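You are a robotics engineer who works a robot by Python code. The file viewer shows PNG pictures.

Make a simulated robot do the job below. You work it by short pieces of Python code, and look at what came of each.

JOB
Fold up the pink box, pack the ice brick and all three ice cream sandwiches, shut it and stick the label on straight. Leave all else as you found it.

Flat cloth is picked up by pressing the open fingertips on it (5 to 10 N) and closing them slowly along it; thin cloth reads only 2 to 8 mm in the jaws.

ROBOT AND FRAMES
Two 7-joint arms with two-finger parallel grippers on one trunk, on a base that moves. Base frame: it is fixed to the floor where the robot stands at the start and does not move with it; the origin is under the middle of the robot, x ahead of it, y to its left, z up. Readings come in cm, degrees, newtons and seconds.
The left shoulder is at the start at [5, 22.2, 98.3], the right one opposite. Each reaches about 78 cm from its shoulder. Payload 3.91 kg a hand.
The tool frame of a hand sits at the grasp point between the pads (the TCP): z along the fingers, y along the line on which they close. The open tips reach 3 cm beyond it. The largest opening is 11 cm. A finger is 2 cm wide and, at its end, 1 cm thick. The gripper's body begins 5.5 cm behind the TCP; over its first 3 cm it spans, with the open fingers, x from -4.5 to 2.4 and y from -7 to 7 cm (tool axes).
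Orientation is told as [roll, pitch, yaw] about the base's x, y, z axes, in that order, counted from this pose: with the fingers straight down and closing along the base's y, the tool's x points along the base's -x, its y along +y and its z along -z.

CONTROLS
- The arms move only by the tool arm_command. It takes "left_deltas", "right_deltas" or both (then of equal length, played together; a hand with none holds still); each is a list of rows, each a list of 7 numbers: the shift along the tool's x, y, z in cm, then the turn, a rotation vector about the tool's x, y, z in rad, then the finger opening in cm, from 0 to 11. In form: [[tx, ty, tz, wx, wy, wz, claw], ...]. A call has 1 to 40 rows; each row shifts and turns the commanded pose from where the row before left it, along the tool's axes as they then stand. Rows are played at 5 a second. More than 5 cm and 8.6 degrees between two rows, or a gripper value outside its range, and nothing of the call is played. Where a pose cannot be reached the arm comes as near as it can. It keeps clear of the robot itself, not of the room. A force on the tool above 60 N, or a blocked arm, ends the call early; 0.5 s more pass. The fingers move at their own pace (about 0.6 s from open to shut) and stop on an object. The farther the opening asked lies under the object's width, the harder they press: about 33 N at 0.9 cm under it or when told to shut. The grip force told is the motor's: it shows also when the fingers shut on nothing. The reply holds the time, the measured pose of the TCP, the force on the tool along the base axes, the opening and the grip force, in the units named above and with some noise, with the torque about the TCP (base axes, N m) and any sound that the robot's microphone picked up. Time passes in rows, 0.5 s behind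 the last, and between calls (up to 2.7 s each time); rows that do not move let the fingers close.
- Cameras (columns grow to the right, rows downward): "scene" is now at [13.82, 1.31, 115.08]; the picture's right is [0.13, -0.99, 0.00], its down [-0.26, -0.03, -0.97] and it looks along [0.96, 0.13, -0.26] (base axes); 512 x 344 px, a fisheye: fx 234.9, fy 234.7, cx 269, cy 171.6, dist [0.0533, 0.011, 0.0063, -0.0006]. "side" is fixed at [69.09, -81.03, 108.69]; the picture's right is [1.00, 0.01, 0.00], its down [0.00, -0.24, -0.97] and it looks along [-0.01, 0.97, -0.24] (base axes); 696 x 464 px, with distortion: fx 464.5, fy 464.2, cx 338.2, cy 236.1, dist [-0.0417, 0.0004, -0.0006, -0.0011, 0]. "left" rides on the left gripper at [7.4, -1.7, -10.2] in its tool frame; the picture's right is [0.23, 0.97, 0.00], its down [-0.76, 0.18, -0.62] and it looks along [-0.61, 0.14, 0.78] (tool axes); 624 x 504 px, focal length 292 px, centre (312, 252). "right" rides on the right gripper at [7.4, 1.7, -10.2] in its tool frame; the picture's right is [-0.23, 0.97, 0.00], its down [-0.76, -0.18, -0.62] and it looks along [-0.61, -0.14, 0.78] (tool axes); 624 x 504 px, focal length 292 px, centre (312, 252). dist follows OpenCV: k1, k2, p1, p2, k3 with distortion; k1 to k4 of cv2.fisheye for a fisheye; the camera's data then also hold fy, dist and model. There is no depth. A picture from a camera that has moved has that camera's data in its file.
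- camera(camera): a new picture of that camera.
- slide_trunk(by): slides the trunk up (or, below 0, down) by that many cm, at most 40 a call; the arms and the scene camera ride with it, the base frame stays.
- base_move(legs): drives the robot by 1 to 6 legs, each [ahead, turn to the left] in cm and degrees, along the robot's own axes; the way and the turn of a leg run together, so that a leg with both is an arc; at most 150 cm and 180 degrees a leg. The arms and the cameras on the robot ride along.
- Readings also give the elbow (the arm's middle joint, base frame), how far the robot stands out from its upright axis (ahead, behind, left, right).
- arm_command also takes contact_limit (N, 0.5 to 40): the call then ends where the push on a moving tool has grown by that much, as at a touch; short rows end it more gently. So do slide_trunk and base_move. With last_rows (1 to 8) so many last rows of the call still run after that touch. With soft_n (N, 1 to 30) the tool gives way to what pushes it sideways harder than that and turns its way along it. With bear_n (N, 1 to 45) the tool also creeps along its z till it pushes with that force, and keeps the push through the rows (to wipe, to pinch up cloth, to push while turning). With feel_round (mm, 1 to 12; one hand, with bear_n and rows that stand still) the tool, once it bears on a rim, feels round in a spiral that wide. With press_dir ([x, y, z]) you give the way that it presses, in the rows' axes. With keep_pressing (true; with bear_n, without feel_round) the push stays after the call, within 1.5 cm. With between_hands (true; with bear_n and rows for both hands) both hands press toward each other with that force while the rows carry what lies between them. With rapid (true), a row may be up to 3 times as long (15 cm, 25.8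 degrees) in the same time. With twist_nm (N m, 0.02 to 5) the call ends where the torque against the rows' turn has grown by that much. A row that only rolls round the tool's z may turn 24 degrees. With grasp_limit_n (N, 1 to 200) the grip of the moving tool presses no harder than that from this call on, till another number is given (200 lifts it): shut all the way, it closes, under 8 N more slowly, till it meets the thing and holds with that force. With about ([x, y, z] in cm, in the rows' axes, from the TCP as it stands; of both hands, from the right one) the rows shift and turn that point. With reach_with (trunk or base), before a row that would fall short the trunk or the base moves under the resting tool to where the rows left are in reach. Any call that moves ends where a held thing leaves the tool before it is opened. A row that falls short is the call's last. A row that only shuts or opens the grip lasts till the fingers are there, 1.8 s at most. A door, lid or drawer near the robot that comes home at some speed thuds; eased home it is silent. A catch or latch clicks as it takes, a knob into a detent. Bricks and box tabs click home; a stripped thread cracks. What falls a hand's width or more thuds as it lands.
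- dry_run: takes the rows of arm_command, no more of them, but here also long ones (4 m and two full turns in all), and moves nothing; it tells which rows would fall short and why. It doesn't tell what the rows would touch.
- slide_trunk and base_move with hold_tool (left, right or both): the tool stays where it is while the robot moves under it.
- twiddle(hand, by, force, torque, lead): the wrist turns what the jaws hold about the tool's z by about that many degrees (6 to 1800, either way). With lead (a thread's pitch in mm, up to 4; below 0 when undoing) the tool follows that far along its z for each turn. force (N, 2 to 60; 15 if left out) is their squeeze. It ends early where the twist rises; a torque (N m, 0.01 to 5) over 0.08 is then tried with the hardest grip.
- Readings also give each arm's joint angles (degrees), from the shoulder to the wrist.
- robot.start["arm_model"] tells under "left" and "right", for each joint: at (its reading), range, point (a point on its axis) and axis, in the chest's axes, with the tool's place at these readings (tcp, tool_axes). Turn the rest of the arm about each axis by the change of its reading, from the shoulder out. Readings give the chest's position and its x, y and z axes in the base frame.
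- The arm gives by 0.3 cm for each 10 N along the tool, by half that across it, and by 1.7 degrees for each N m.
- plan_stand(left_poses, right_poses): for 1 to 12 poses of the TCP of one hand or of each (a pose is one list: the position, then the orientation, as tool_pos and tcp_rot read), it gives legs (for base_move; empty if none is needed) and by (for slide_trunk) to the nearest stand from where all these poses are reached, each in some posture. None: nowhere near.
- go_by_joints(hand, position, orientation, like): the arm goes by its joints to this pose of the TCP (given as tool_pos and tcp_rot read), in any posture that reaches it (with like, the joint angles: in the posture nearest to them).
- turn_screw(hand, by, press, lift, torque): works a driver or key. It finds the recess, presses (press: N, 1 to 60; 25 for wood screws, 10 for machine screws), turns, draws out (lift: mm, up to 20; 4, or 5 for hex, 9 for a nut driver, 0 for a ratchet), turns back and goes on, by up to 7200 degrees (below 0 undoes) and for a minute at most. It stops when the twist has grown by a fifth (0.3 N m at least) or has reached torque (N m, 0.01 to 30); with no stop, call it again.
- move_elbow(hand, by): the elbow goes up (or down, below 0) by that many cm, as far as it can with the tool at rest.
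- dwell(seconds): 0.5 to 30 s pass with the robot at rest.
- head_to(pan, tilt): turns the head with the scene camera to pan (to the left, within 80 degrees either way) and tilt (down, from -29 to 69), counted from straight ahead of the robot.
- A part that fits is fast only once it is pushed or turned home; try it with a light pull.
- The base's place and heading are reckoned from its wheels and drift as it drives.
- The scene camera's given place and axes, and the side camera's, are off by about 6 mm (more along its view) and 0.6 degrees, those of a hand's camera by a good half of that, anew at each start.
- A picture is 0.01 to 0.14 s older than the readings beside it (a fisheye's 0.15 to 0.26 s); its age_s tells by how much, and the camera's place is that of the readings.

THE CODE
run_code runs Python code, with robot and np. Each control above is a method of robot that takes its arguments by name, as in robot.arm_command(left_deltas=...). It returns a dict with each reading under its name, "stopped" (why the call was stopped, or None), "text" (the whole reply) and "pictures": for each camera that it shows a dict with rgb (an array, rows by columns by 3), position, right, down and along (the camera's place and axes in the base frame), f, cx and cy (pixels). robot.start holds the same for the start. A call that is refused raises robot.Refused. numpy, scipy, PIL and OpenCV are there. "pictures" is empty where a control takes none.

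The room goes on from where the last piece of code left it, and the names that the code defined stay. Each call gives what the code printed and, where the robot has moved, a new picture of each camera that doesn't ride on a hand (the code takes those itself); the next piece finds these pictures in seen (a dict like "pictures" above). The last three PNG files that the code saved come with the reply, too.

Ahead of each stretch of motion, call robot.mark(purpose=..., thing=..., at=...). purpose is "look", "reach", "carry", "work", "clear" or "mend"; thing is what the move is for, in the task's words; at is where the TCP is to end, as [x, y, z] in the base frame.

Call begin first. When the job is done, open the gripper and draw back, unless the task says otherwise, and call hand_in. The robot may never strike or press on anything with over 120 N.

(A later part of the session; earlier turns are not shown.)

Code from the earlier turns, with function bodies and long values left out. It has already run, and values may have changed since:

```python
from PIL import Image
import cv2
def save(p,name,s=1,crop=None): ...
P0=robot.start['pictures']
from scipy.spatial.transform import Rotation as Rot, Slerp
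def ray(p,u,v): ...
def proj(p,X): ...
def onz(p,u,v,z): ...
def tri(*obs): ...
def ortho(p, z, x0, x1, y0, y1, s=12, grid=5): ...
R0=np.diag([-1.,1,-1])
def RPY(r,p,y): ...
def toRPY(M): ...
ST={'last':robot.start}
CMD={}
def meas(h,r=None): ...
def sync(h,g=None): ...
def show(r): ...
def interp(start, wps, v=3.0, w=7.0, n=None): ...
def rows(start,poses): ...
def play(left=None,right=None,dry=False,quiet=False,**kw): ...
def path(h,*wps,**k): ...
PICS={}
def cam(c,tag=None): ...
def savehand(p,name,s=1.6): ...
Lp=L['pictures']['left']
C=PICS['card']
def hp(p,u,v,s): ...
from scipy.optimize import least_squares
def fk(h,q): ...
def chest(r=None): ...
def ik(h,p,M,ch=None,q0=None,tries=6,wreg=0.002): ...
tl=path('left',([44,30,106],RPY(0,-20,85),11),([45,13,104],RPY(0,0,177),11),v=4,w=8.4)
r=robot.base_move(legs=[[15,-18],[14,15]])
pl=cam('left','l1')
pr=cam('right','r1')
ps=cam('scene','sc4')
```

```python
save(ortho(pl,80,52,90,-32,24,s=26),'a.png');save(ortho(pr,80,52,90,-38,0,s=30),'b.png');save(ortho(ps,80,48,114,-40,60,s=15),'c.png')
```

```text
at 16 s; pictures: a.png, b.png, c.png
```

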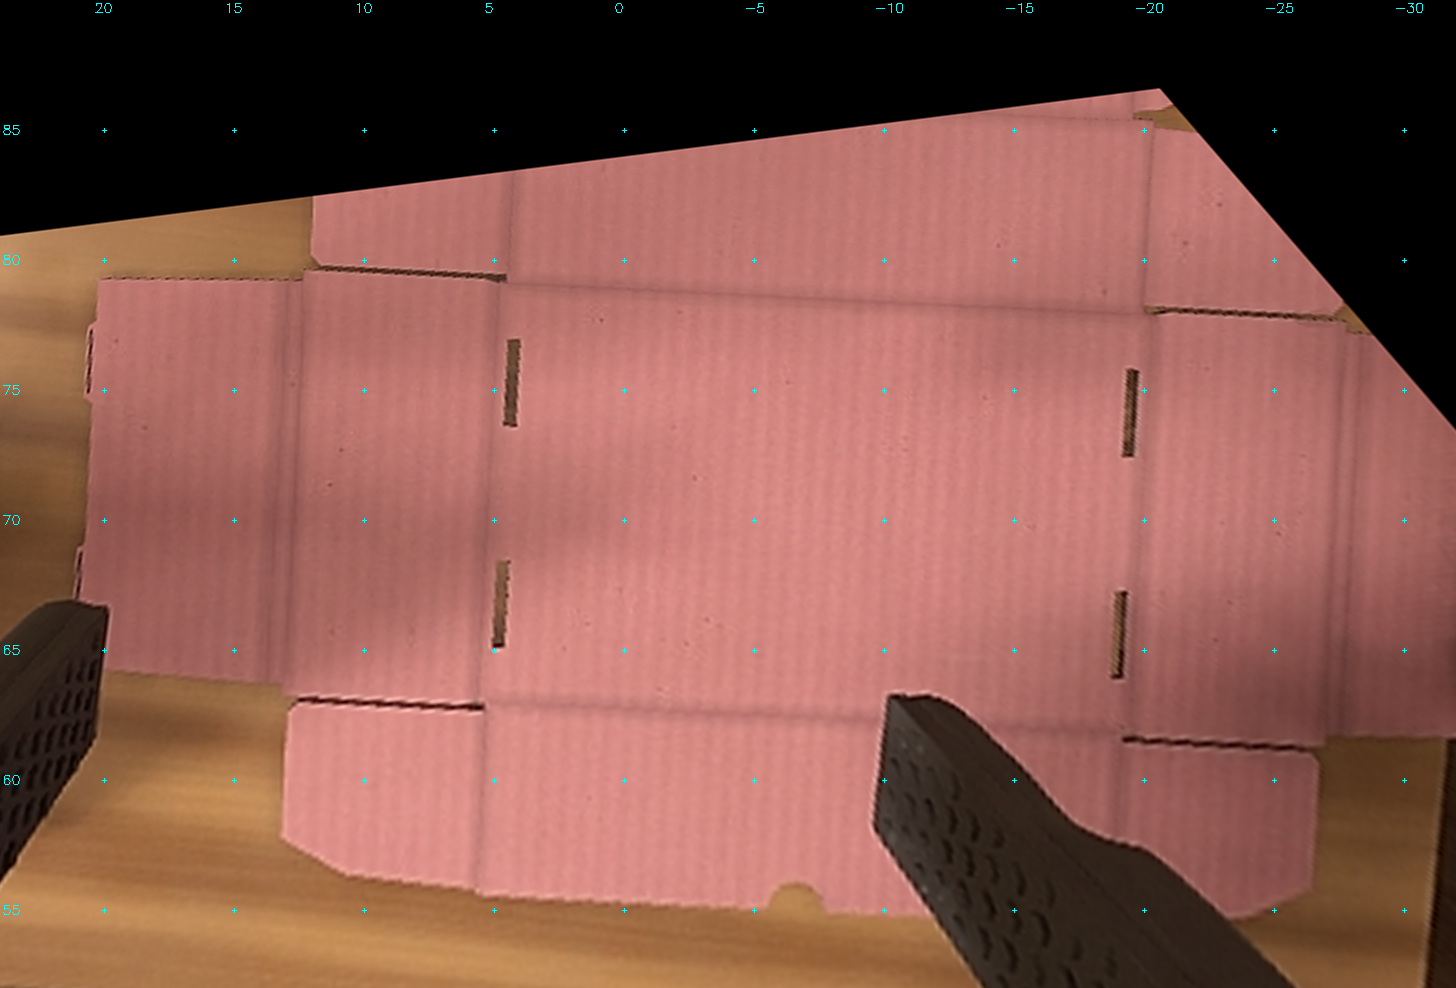

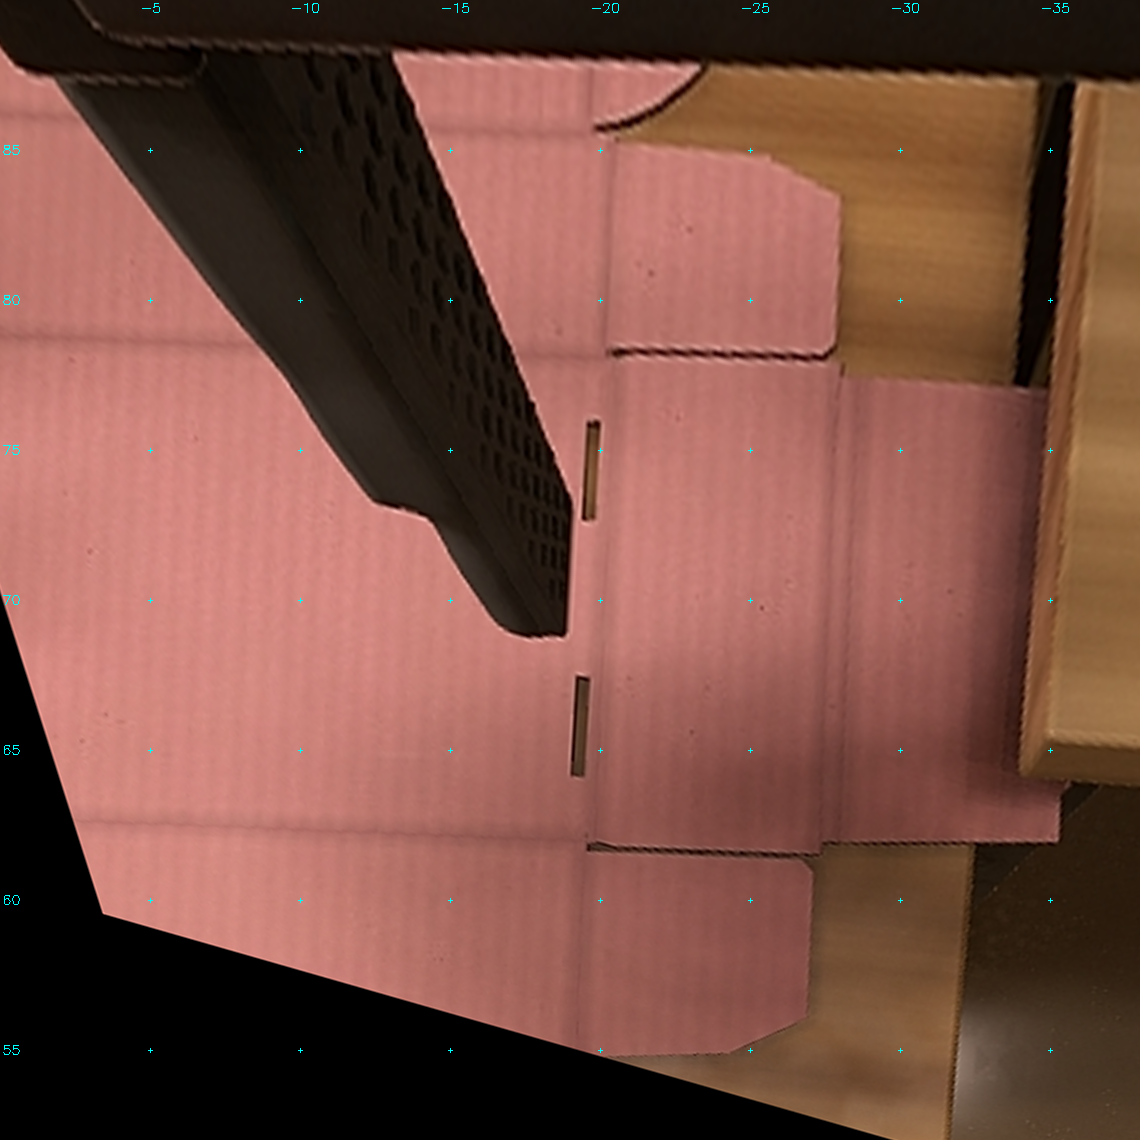

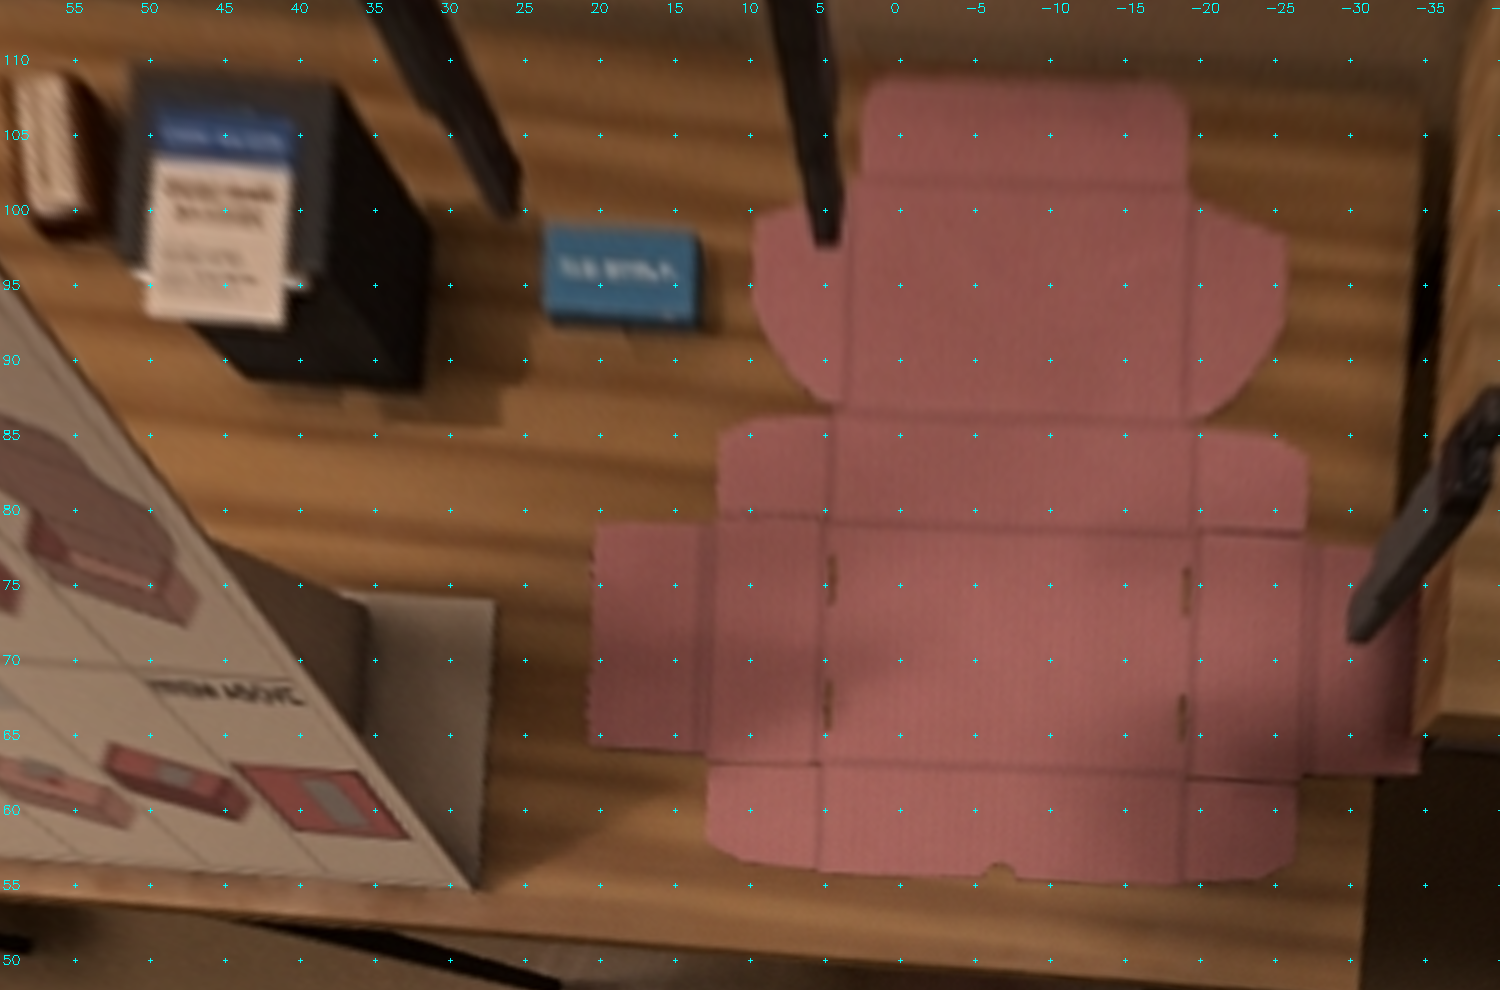

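```python
BOX=dict(c=np.array([70.4,-7.45]),yaw=-2.6,z=80.0)
def B(u,v,w):
    a=np.radians(BOX['yaw']);return np.array([BOX['c'][0]+u*np.cos(a)-v*np.sin(a),BOX['c'][1]+u*np.sin(a)+v*np.cos(a),BOX['z']+w])
def toB(p):
    a=np.radians(BOX['yaw']);d=np.array(p[:2])-BOX['c'];return np.array([d[0]*np.cos(a)+d[1]*np.sin(a),-d[0]*np.sin(a)+d[1]*np.cos(a),p[2]-BOX['z']])
def RB(yaw,tu=0,tv=0):
    # yaw about the hand's own axis, then tilt about box u (tu) and box v (tv)
    return Rot.from_euler('z',BOX['yaw'],degrees=True).as_matrix()@Rot.from_euler('zxy',[yaw,tu,tv],degrees=True).as_matrix()@R0
def tip(P,M,off=(0,0,3)): return np.array(P)-M@np.array(off,float)
def smooth(start,poses,it=2):
    # round the corners of a row list, ends fixed
    P=np.array([start[0]]+[p[0] for p in poses])
    for _ in range(it): P[1:-1]=.25*P[:-2]+.5*P[1:-1]+.25*P[2:]
    return [(P[i+1],p[1],p[2]) for i,p in enumerate(poses)]
def still(h,n=3): return [tuple(CMD[h])]*n
robot.mark(purpose='reach',thing='pink box: hold the floor, catch the front wall',at=list(B(-16.9,0,3.6)))
tl=path('left',(B(6.3,1,9),RB(180),11,7),(B(6.3,0,3.8),RB(180),11,3));tl=smooth(CMD['left'],tl)
tr=path('right',(B(-16.9,-2,8),RB(0,0,1),4,7),(B(-16.9,0,3.6),RB(0,0,1),4,3));tr=smooth(CMD['right'],tr)
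play(left=tl,right=tr,dry=True)
r=play(left=tl,right=tr);print(r['left_elbow'],r['right_elbow'])
pl=cam('left','l2');pr=cam('right','r2');save(pl,'a.png',1.6);savehand(pr,'b.png')
```

```text
every row is in reach
t=18.1 stop=None
 L pos [76.59, -7.78, 83.82] rot [-0.3, 0.0, 177.1] F [-0.2, 0.3, -0.1] w 11.00 gf 0.0
 R pos [53.5, -6.73, 83.63] rot [0.0, 0.8, -2.6] F [-0.6, -0.1, 0.0] w 4.02 gf 0.1
  >left joints allow a turn about the tool's z of: [230.0, -110.0]
  >right joints allow a turn about the tool's z of: [270.0, -110.0]
[64.13, 16.48, 112.15] [58.9, -34.98, 105.66]
at 18 s; pictures: scene, side, a.png, b.png
```

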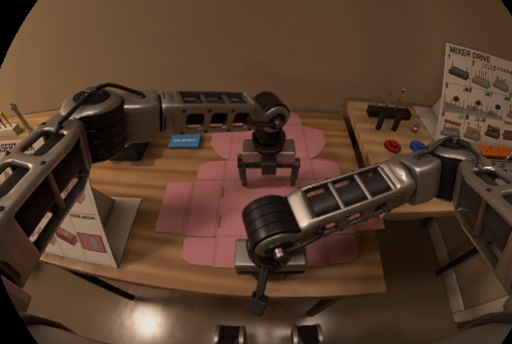

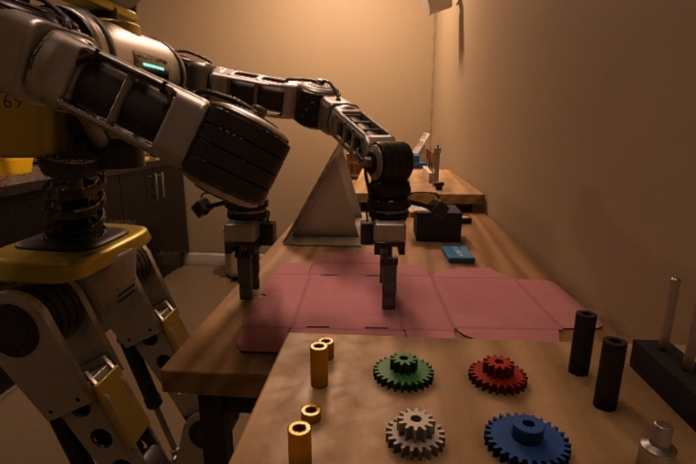

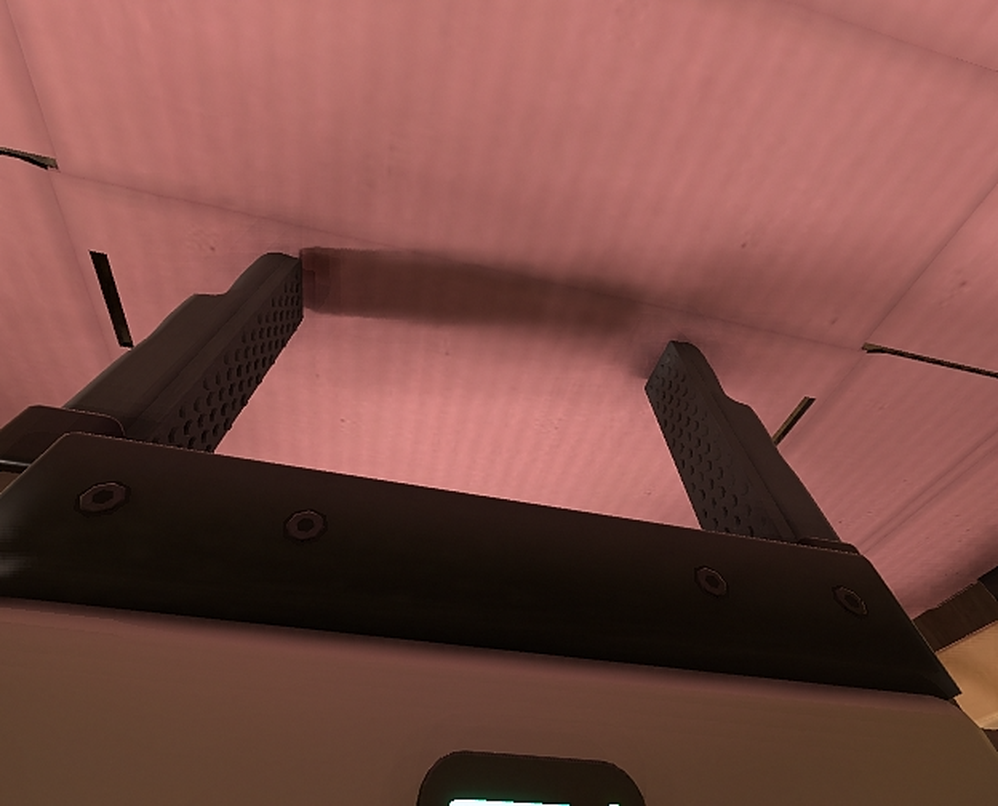

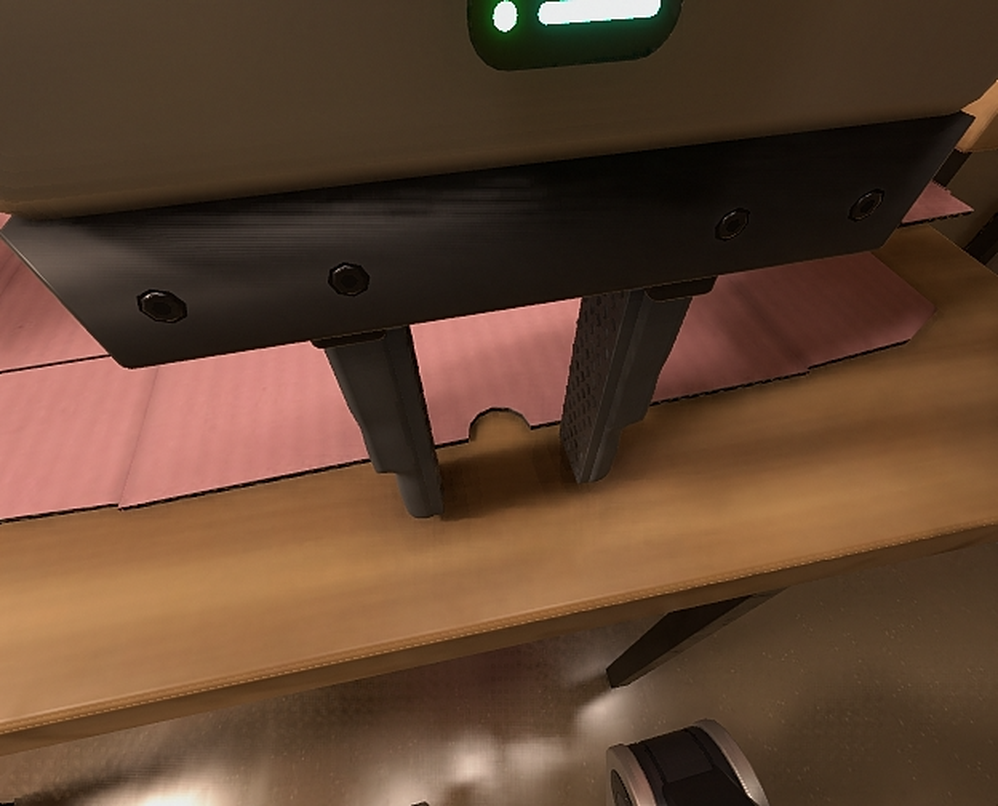

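```python
robot.mark(purpose='work',thing='pink box: hold the floor down',at=list(B(6.3,0,3.1)))
r=play(left=still('left',5),bear_n=12,keep_pressing=True);print(r['left_moment'])
robot.mark(purpose='reach',thing='pink box: edge of the front wall',at=list(B(-16.8,0,3.0)))
r=play(right=path('right',(B(-16.8,0,2.4),None,None,10)),contact_limit=3);print(r['right_moment'])
pr=cam('right','r3');save(ortho(pr,r['right_tool_pos'][2]-3+.1,50,60,-14,0,s=70,grid=1),'a.png')
```

```text
t=19.2 stop=None
 L pos [76.57, -7.68, 83.3] rot [0.0, 0.3, 177.1] F [-1.5, 2.7, 12.6] w 10.98 gf 0.0
 R pos [53.47, -6.62, 83.6] rot [0.1, 0.7, -2.7] F [0.2, -0.5, 0.1] w 4.02 gf 0.0
  >left joints allow a turn about the tool's z of: [230.0, -110.0]
[-0.01, 0.14, -0.24]
t=21.2 stop=stopped in row 8 (right hand): the force on the tool changed by as much as was asked; the commanded pose now lies on the row's line, as far along as the tool got
 L pos [76.57, -7.68, 83.3] rot [0.0, 0.3, 177.1] F [-2.1, 2.4, 11.9] w 10.98 gf 0.1
 R pos [53.61, -6.64, 82.99] rot [0.1, 0.7, -2.7] F [0.0, 1.1, -0.1] w 4.02 gf 0.1
  >right joints allow a turn about the tool's z of: [270.0, -110.0]
  >stopped in row 8 (right hand): the force on the tool changed by as much as was asked; the commanded pose now lies on the row's line, as far along as the tool got
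[0.0, -0.01, 0.0]
at 21 s; pictures: scene, side, a.png
```

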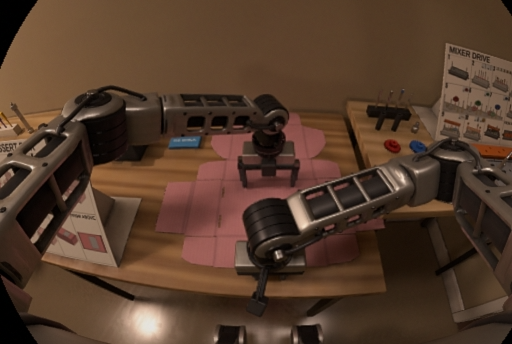

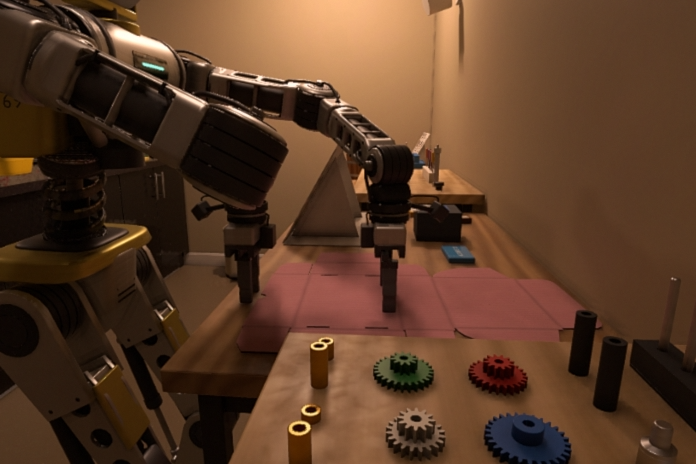

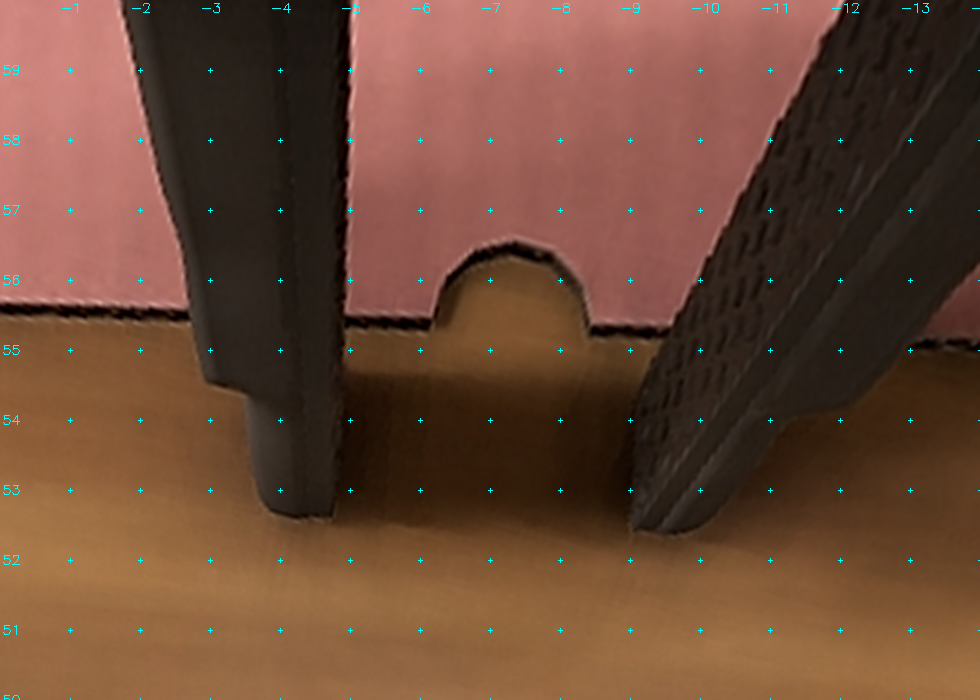

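```python
robot.mark(purpose='work',thing='pink box: fold the front wall up',at=list(B(-15.3,0,7)))
p0,M0,_=CMD['right']
tr=path('right',(p0+B(.55,0,0)-B(0,0,0),None,None,2))
r=play(right=tr+[tr[-1]]*4,bear_n=5,press_dir=[-1,0,0]);print(r['right_moment'])
sync('right')
print(toB(CMD['right'][0]),toB(r['left_tool_pos']))
```

```text
t=22.6 stop=None
 L pos [76.58, -7.69, 83.3] rot [0.0, 0.4, 177.1] F [-1.4, 2.6, 11.2] w 10.98 gf 0.0
 R pos [54.3, -6.68, 83.05] rot [0.0, 1.0, -2.4] F [-5.9, -0.9, 1.9] w 4.00 gf 0.2
  >right joints allow a turn about the tool's z of: [270.0, -100.0]
[-0.01, 0.14, 0.02]
[-16.12   0.04   3.05] [6.18 0.04 3.3 ]
at 23 s; pictures: scene, side
```

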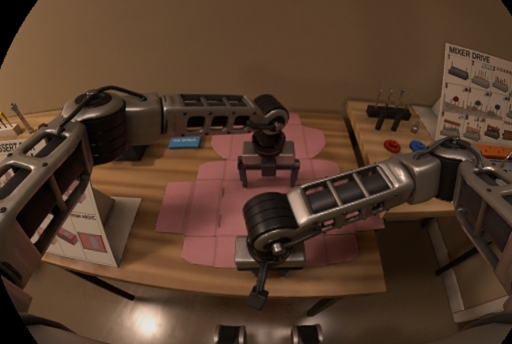

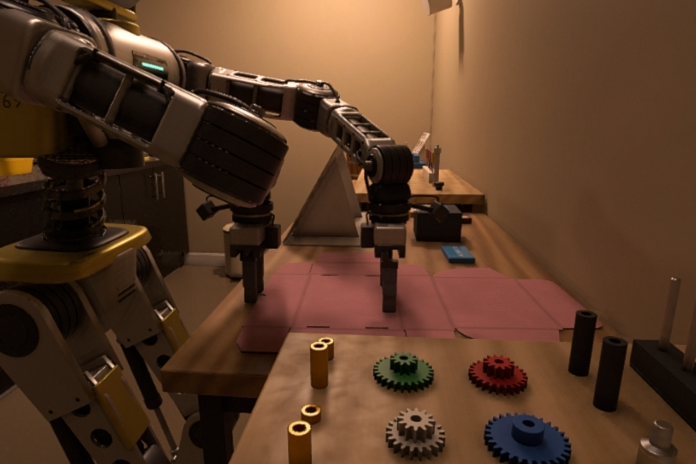

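```python
BOX['c']=B(.2,0,0)[:2]
u0=toB(CMD['right'][0]);M0=CMD['right'][1]
def arcF(th,R=7.3,h=.15):
    t=np.radians(th);return np.array([R-R*np.cos(t)-h*np.sin(t),0,R*np.sin(t)+h-h*np.cos(t)])
tr=[(B(*(u0+arcF(a))),M0,4) for a in (2,5,9,14,19,24,29,33,35)]
r=play(right=tr,bear_n=5,press_dir=[-1,0,0]);print(r['right_moment'],toB(r['right_tool_pos']),u0+arcF(35))
sync('right')
savehand(cam('right','r4'),'a.png');save(cam('side'),'b.png',4,(200,220,460,380))
```

```text
t=24.8 stop=None
 L pos [76.76, -7.68, 83.26] rot [-0.1, 0.3, 177.2] F [-0.1, 1.8, 12.2] w 10.98 gf 0.0
 R pos [56.79, -6.84, 87.19] rot [-0.1, 0.6, -2.7] F [-0.2, -0.3, 0.5] w 4.02 gf 0.1
  >right joints allow a turn about the tool's z of: [260.0, -100.0]
[-0.03, 0.0, 0.01] [-13.82  -0.01   7.19] [-15.08   0.04   7.26]
at 25 s; pictures: scene, side, a.png, b.png
```

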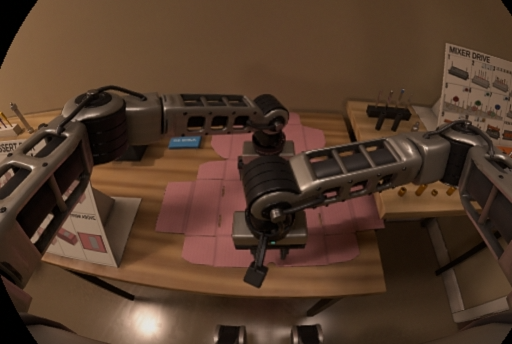

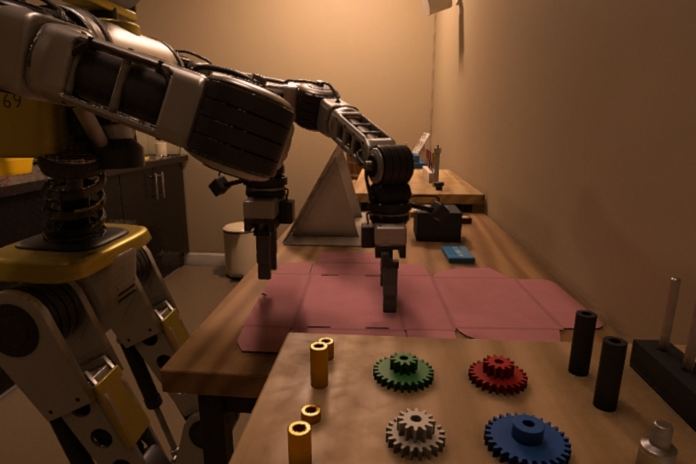

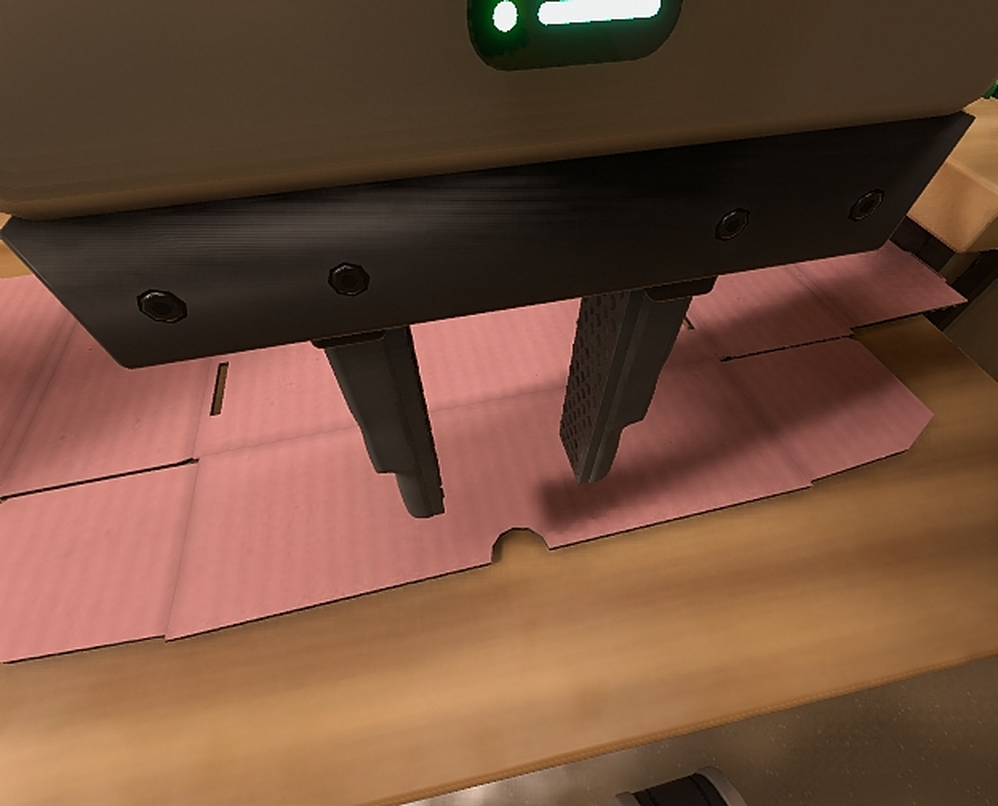

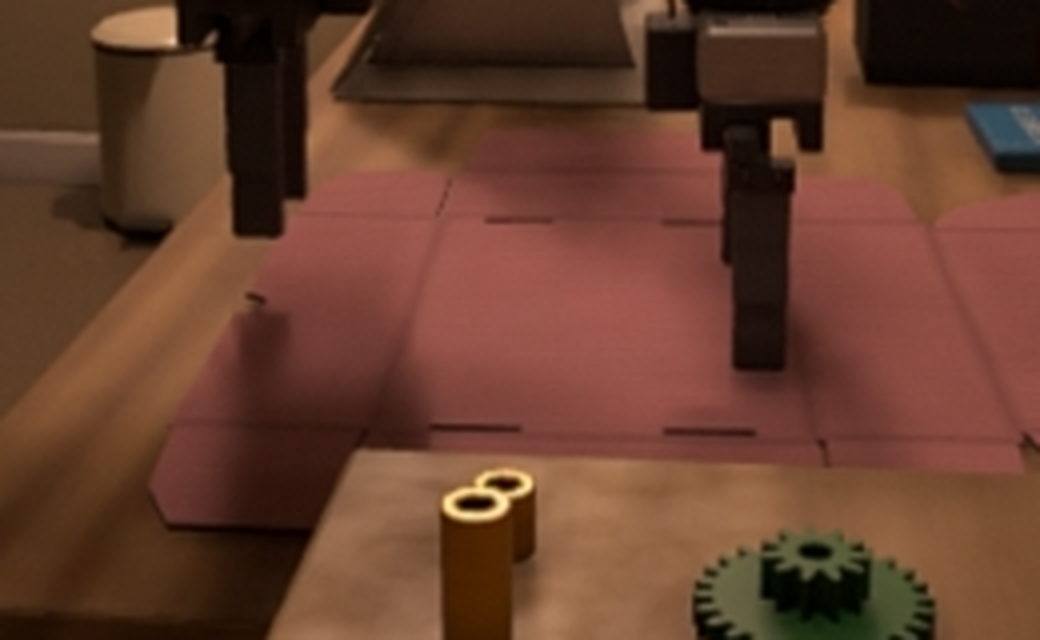

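```python
pl=cam('left','l3')
a=ortho(PICS['l1'],80.25,72,84,-22,6,s=45,grid=1);b=ortho(pl,80.25,72,84,-22,6,s=45,grid=1)
save(np.vstack([a,b]),'a.png')
a=ortho(PICS['r3'],80.25,52,64,-22,6,s=45,grid=1);b=ortho(PICS['r4'],80.25,52,64,-22,6,s=45,grid=1)
save(np.vstack([a,b]),'b.png')
print(ST['last']['chest position'],ST['last']['robot x, y, heading'])
```

```text
[28.66, -4.93, 117.53] [28.73, -4.85, -3.0]
at 25 s; pictures: a.png, b.png
```

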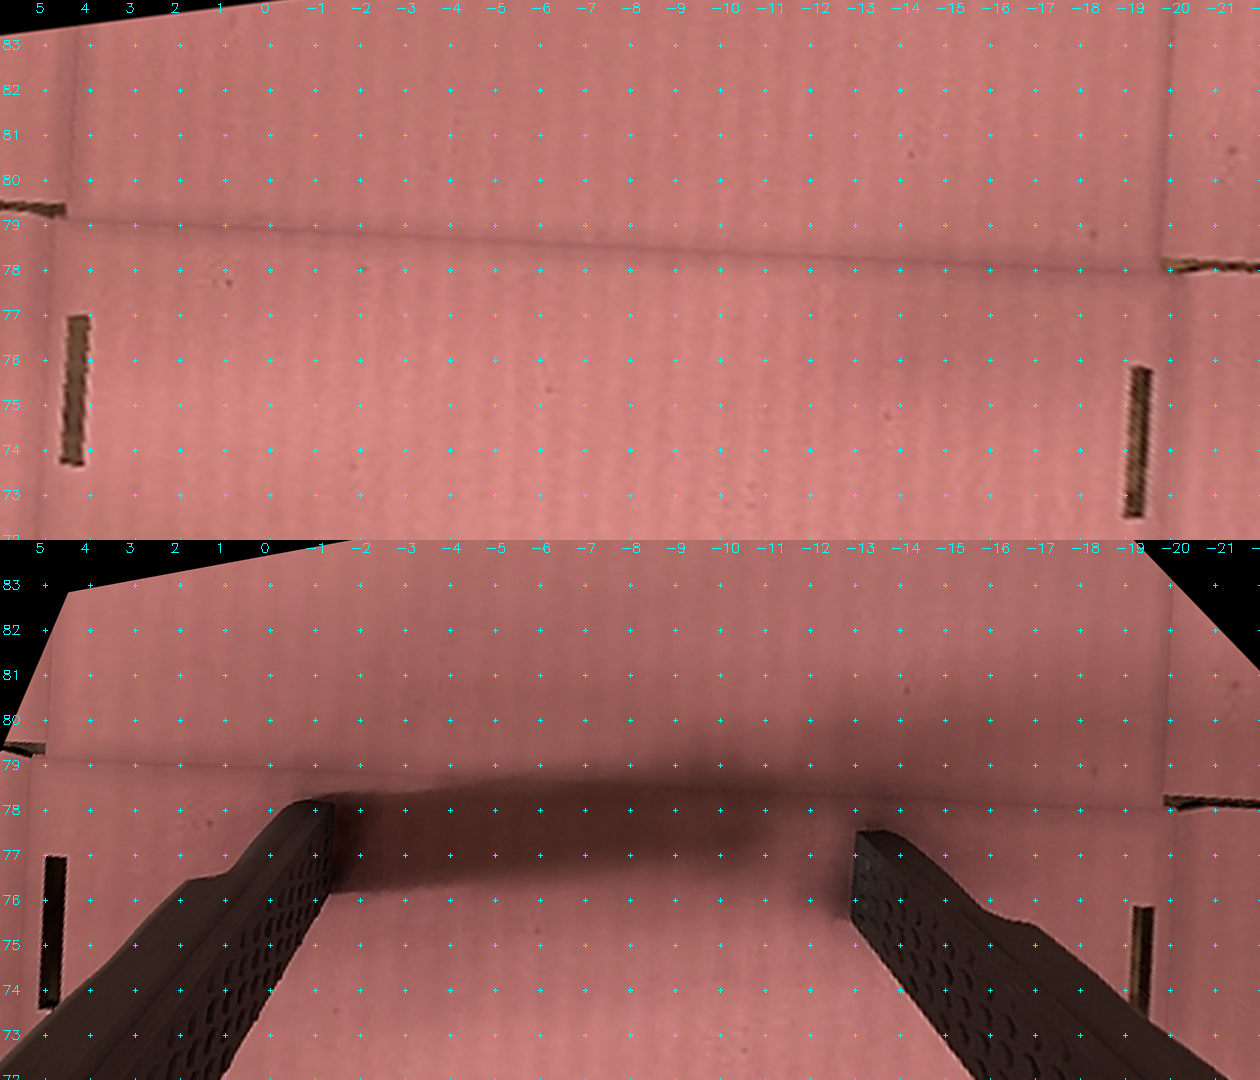

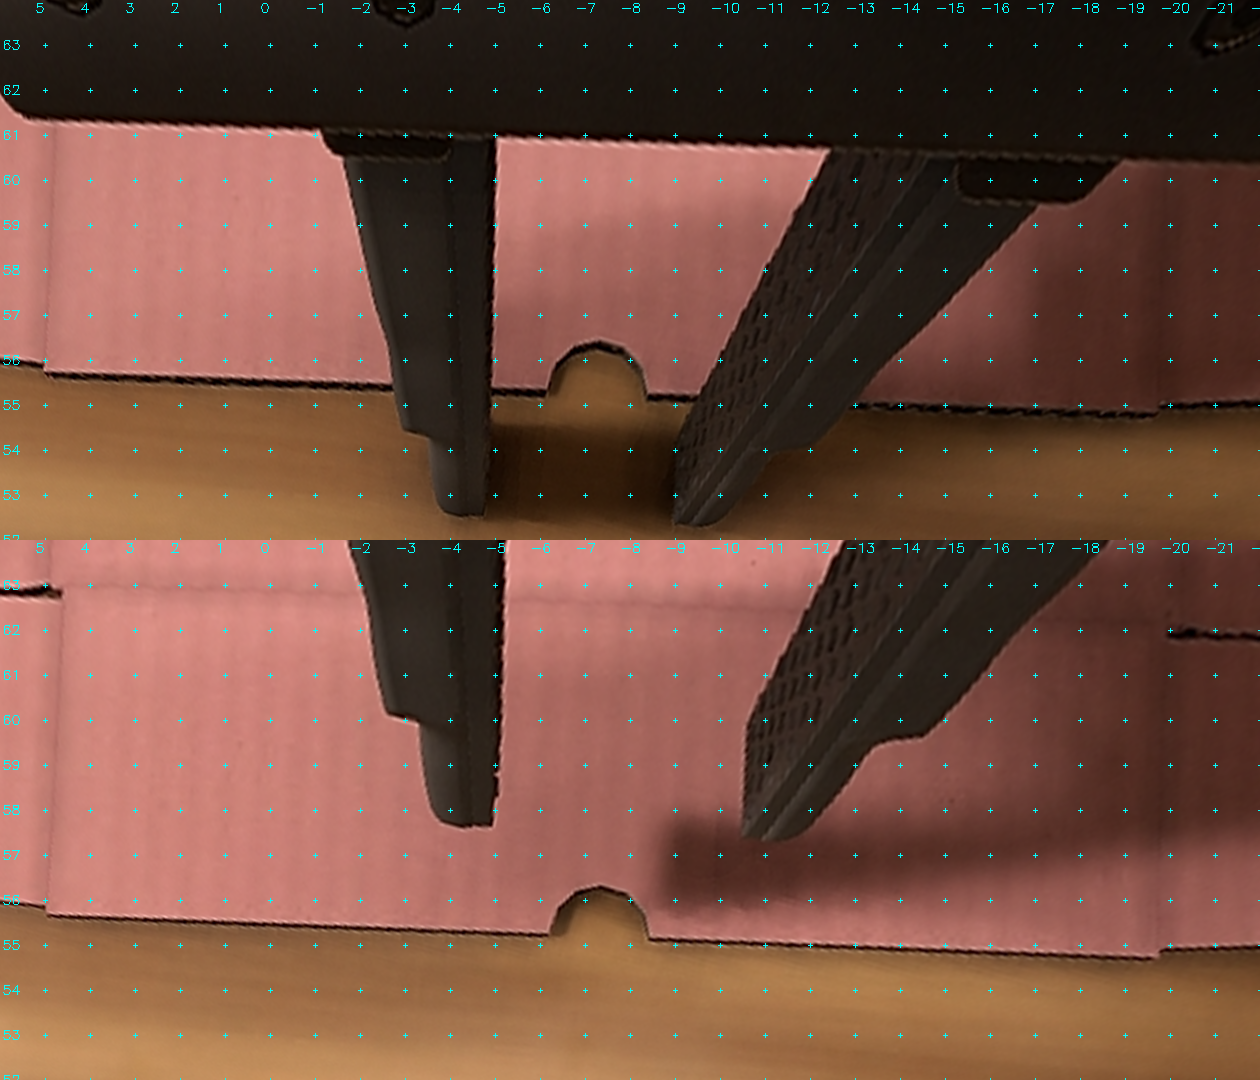

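```python
def crop(p,box,s=8,step=10):
    im=np.array(Image.fromarray(p['rgb']).crop(box).resize(((box[2]-box[0])*s,(box[3]-box[1])*s),Image.BICUBIC))
    im=(255*(im/255.)**.7).astype(np.uint8)
    for x in range(-(-box[0]//step)*step,box[2],step):
        cv2.putText(im,str(x),(int((x-box[0]+.5)*s)-12,12),0,.4,(0,255,255),1)
        for y in range(-(-box[1]//step)*step,box[3],step):
            cv2.drawMarker(im,(int((x-box[0]+.5)*s),int((y-box[1]+.5)*s)),(0,255,255),cv2.MARKER_CROSS,3,1)
    for y in range(-(-box[1]//step)*step,box[3],step): cv2.putText(im,str(y),(0,int((y-box[1]+.5)*s)+4),0,.4,(0,255,255),1)
    return im
save(np.hstack([crop(PICS['r1'],(170,200,240,270),10),crop(PICS['r1'],(400,150,470,220),10)]),'a.png')
save(np.hstack([crop(PICS['r4'],(240,190,310,260),10),crop(PICS['r4'],(330,170,400,240),10)]),'b.png')
```

```text
at 25 s; pictures: a.png, b.png
```

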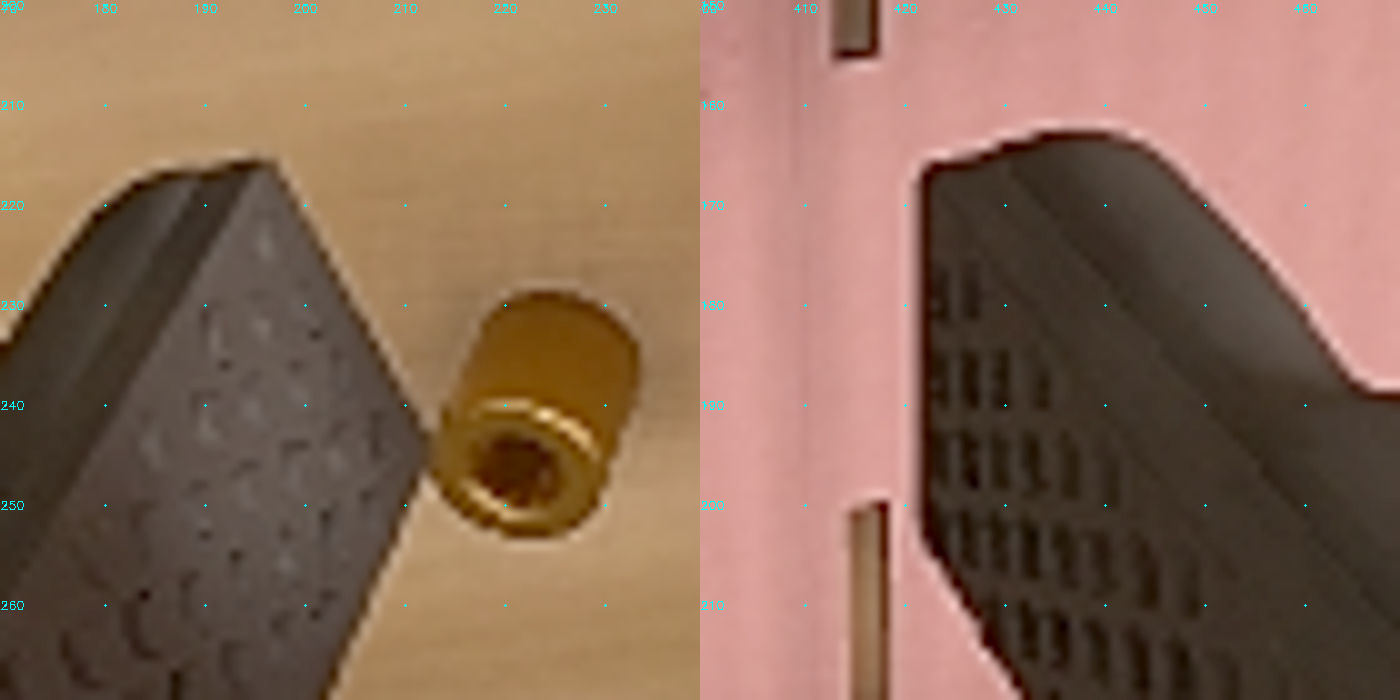

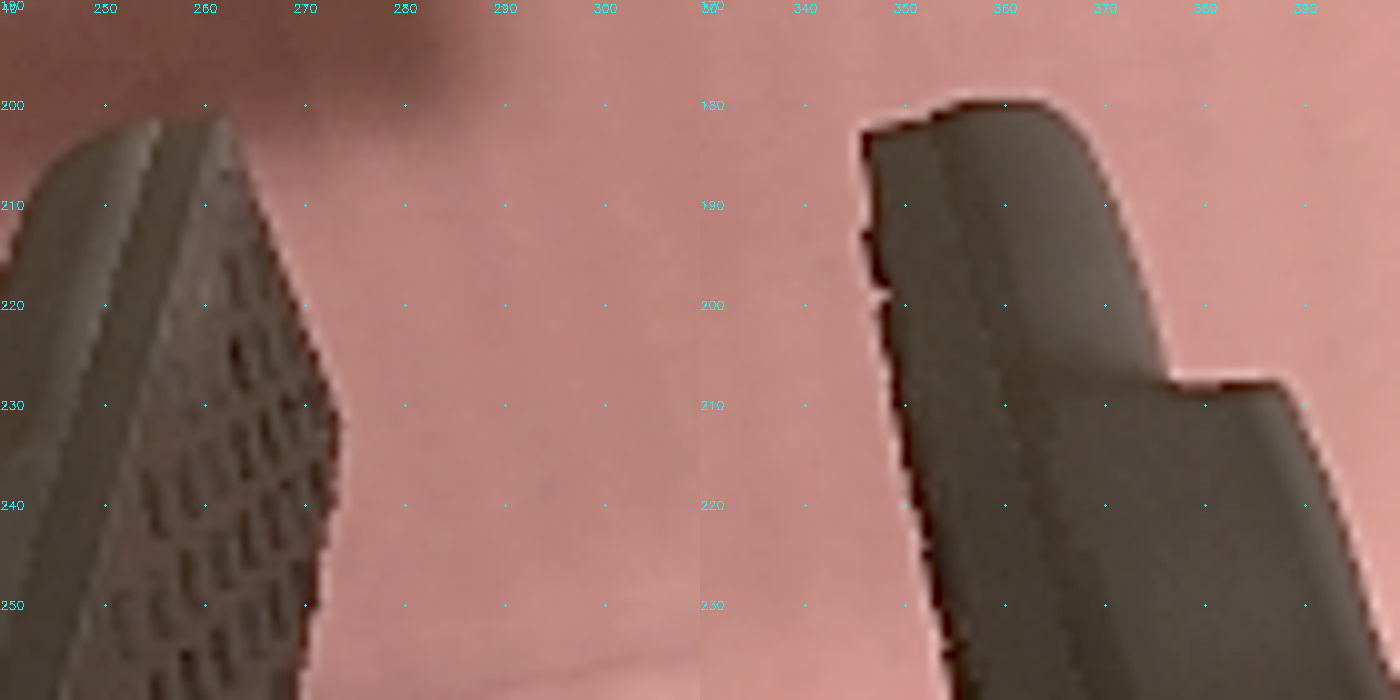

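```python
def corr(p,x):
    A=np.stack([p['right'],p['down'],p['along']],1);A2=A@Rot.from_rotvec(np.radians(x[3:6])).as_matrix()
    q=dict(p);q['position']=p['position']+A@x[:3];q['right'],q['down'],q['along']=A2.T
    return q
def toolcam(h):
    pos,M=meas(h,robot.start);p=P0[h]
    return dict(position=np.array([7.4,-1.7 if h=='left' else 1.7,-10.2]),right=M.T@p['right'],down=M.T@p['down'],along=M.T@p['along'],f=p['f'],cx=312,cy=252)
def nomcam(h):
    s=1 if h=='left' else -1
    c=toolcam(h);return c
TC={h:toolcam(h) for h in('left','right')}
FO={'left':[((1,-5.5,3),(187.9,162.0)),((-1,-5.5,3),(189.3,198.0)),((1,5.5,3),(419.1,212.9)),((-1,5.5,3),(402.7,242.6))],
    'right':[((1,-5.5,3),(196.7,215.2)),((-1,-5.5,3),(212.8,244.3)),((1,5.5,3),(421.5,166.2)),((-1,5.5,3),(421.5,203.2)),((1,-2.01,3),(262.3,201.2)),((-1,-2.01,3),(273.8,231.5)),((1,2.01,3),(345.3,182.6))]}
def ob(tag,x,y,z): return (tag,proj(PICS[tag],[x,y,z])[0])
MV=[[ob('l1',77.0,4.45,80.25),ob('l3',77.0,4.98,80.25)],[ob('l1',77.72,.9,80.25),ob('l3',77.7,1.35,80.25)],[ob('l1',80.55,-14.25,80.25),ob('l3',80.65,-14.15,80.25)],
 [ob('l1',78.8,-18.3,80.25),ob('l3',78.88,-18.33,80.25),ob('r1',79.0,-18.62,80)],[ob('l1',75.9,-19.15,80.25),ob('l3',75.87,-19.2,80.25),ob('r1',76.0,-19.58,80)],
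 [ob('l1',64.0,-18.75,80),ob('r1',64.15,-19.05,80)],[ob('l1',81.6,-22.9+0,80),ob('r1',81.8,-23.1,80)][:0],
 [ob('l1',56.05,-6.6,80),ob('r3',56.45,-7.32,80.25),ob('r4',56.33,-7.32,80.25)],[ob('l1',55.6,5.6,80),ob('r3',55.75,5.0,80.25),ob('r4',55.7,4.97,80.25)],[ob('r3',54.85,-19.72,80.25),ob('r4',54.75,-19.7,80.25)]]
MV=[m for m in MV if m]
def res(x):
    X={'left':x[:6],'right':x[6:12]};o=[]
    for h in X:
        c=corr(TC[h],X[h])
        for P,uv in FO[h]: o+=list(proj(c,P)[0]-uv)
        o+=list(X[h][:3]/.35*.7)+list(X[h][3:]/.35*.7)
    for i,m in enumerate(MV):
        P=[x[12+2*i],x[13+2*i],80.25]
        for tag,uv in m: o+=list(proj(corr(PICS[tag],X['left' if tag[0]=='l' else 'right']),P)[0]-uv)
    return np.array(o)
x0=np.r_[np.zeros(12),np.concatenate([onz(PICS[m[0][0]],*m[0][1],80.25)[:2] for m in MV])]
s=least_squares(res,x0,loss='soft_l1');print(s.x[:6],s.x[6:12]);print(s.fun.round(1));print(s.x[12:].reshape(-1,2))
```

```text
[ 0.17 -0.01  0.75  0.05  0.6  -0.57] [-0.09 -0.18  0.5  -0.13  1.14  0.24]
[ 1.4 -3.   0.4  0.5 -1.7 -1.2 -2.4  0.3  0.3 -0.   1.5  0.1  1.2 -1.1 -0.4 -1.3  0.5  0.5 -0.8 -0.2 -1.3  0.6  0.6 -1.5  1.3  1.1 -0.6 -0.4 -0.2 -0.4  1.
 -0.3  2.3  0.5  0.4 -0.5 -0.2  0.3  0.2 -0.2 -0.1  0.1 -0.5 -0.6  0.2  0.3 -0.2 -0.7  0.1  0.3  0.  -0.3 -0.2 -0.2  0.4  0.5  0.8  0.2  0.1  0.7  0.2  0.3
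  0.7  0.6  0.5  0.6 -0.2 -0.5 -0.1  0.7  0.4  0.7 -0.4 -0.4  0.1  1.4 -0.1 -1. ]
[[ 76.76   4.1 ]
 [ 77.49   0.65]
 [ 80.5  -14.13]
 [ 78.86 -18.16]
 [ 75.98 -19.06]
 [ 64.28 -18.74]
 [ 56.38  -7.04]
 [ 55.74   4.99]
 [ 54.86 -18.85]]
at 25 s; pictures: none, as the robot has not moved
```

```python
def res(x):
    X={'left':x[:6],'right':x[6:12]};o=[];e=x[-3:]
    for h in X:
        c=corr(TC[h],X[h])
        for P,uv in FO[h]: o+=list(proj(c,[P[0]*(1+e[0]),P[1]+np.sign(P[1])*e[1],P[2]+e[2]])[0]-uv)
        o+=list(X[h][:3]/np.array([.25,.25,.4])*.6)+list(X[h][3:]/.35*.6)
    o+=list(e/np.array([.2,.2,.05]))
    for i,m in enumerate(MV):
        P=[x[12+2*i],x[13+2*i],80.25]
        for tag,uv in m: o+=list(proj(corr(PICS[tag],X['left' if tag[0]=='l' else 'right']),P)[0]-uv)
    return np.array(o)
s=least_squares(res,np.r_[x0,0,0,0],loss='soft_l1');print(s.x[:6],s.x[6:12],s.x[-3:]);print(s.fun.round(1));print(s.x[12:-3].reshape(-1,2))
print(TC)
```

```text
[ 0.18  0.02  0.6   0.08  0.45 -0.47] [ 0.01 -0.09  0.27 -0.03  0.77  0.26] [-0.04  0.1  -0.04]
[ 0.6 -1.3 -0.2  0.1 -0.5  0.2 -0.3  0.1  0.4  0.   0.9  0.1  0.8 -0.8 -0.  -0.2 -0.  -0.2 -0.2  0.5 -0.5 -0.7 -0.5 -0.2 -0.3  0.4  1.1  0.2  0.  -0.2  0.4
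 -0.   1.3  0.4 -0.2  0.5 -0.8 -0.6 -0.5  0.2  0.1 -0.6 -0.1  0.2 -0.  -0.4 -0.5  0.2  0.3  0.1 -0.6  0.   0.2  0.  -0.4 -0.  -0.1  0.3  0.3  0.8  0.   0.1
  0.7  0.2  0.3  1.3  0.3  0.3 -0.2 -0.   0.1 -0.3  0.5  0.2  0.  -0.2  0.1 -0.   0.5  0.1 -0.4]
[[ 76.81   4.24]
 [ 77.53   0.74]
 [ 80.52 -14.18]
 [ 78.86 -18.23]
 [ 75.96 -19.12]
 [ 64.23 -18.74]
 [ 56.4   -7.06]
 [ 55.78   5.12]
 [ 54.82 -19.09]]
{'left': {'position': array([  7.4,  -1.7, -10.2]), 'right': array([0.23, 0.97, 0.  ]), 'down': array([-0.76,  0.18, -0.62]), 'along': array([-0.61,  0.14,  0.78]), 'f': 291.6, 'cx': 312, 'cy': 252}, 'right': {'position': array([  7.4,   1.7, -10.2]), 'right': array([-0.23,  0.97, -0.  ]), 'down': array([-0.76, -0.18, -0.62]), 'along': array([-0.61, -0.14,  0.78]), 'f': 291.6, 'cx': 312, 'cy': 252}}
at 25 s; pictures: none, as the robot has not moved
```

```python
CAL={'left':s.x[:6].copy(),'right':s.x[6:12].copy()}
def cam(c,tag=None):
    p=robot.camera(camera=c)['pictures'][c]
    if c in CAL: p=corr(p,CAL[c])
    if tag: PICS[tag]=p
    return p
BOX['c']=np.array([70.55,-7.6]);BOX['yaw']=-2.4
robot.mark(purpose='mend',thing='pink box: catch the front wall edge again',at=list(B(-16.3,0,3.0)))
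tr=path('right',(B(-16.6,.1,4.6),RB(0,0,1),4,2),(B(-16.75,.1,3.3),None,4,2),(B(-16.6,.1,2.95),None,4,2),(B(-16.3,.1,2.95),None,4,2))
r=play(right=tr)
r=play(right=still('right',4),bear_n=8,press_dir=[-1,0,0]);sync('right');u0=toB(CMD['right'][0]);M0=CMD['right'][1];print(u0)
robot.mark(purpose='work',thing='pink box: fold the front wall up',at=list(B(-15.3,0,7)))
tr=[(B(*(u0+arcF(a)+[.03,0,0])),M0,4) for a in (.7,1.7,3,4.5)]
r=play(right=tr);print(toB(r['right_tool_pos']),r['right_moment'])
savehand(cam('right','r5'),'a.png');save(cam('side'),'b.png',6,(220,250,380,370))
```

```text
t=27.0 stop=None
 L pos [76.76, -7.68, 83.26] rot [0.1, 0.4, 177.3] F [0.3, 0.7, 11.0] w 10.98 gf 0.0
 R pos [54.27, -6.76, 83.01] rot [-0.1, 1.2, -2.1] F [-3.0, 0.1, 2.0] w 4.02 gf 0.0
  >right joints allow a turn about the tool's z of: [270.0, -100.0]
t=28.0 stop=None
 L pos [76.76, -7.68, 83.26] rot [0.1, 0.4, 177.3] F [0.5, 0.6, 11.9] w 10.98 gf 0.0
 R pos [54.33, -6.73, 82.98] rot [0.0, 1.5, -2.1] F [-6.7, -0.2, 2.7] w 3.99 gf 0.0
  >right joints allow a turn about the tool's z of: [270.0, -100.0]
[-16.24   0.19   2.98]
t=29.0 stop=None
 L pos [76.85, -7.68, 83.25] rot [0.1, 0.4, 177.4] F [0.7, 0.6, 10.9] w 10.98 gf 0.0
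 R pos [54.6, -6.88, 83.28] rot [0.0, 1.7, -2.2] F [-5.0, 0.3, -1.7] w 4.01 gf 0.2
  >right joints allow a turn about the tool's z of: [270.0, -100.0]
[-15.97   0.05   3.28] [-0.03, 0.17, 0.02]
at 29 s; pictures: scene, side, a.png, b.png
```

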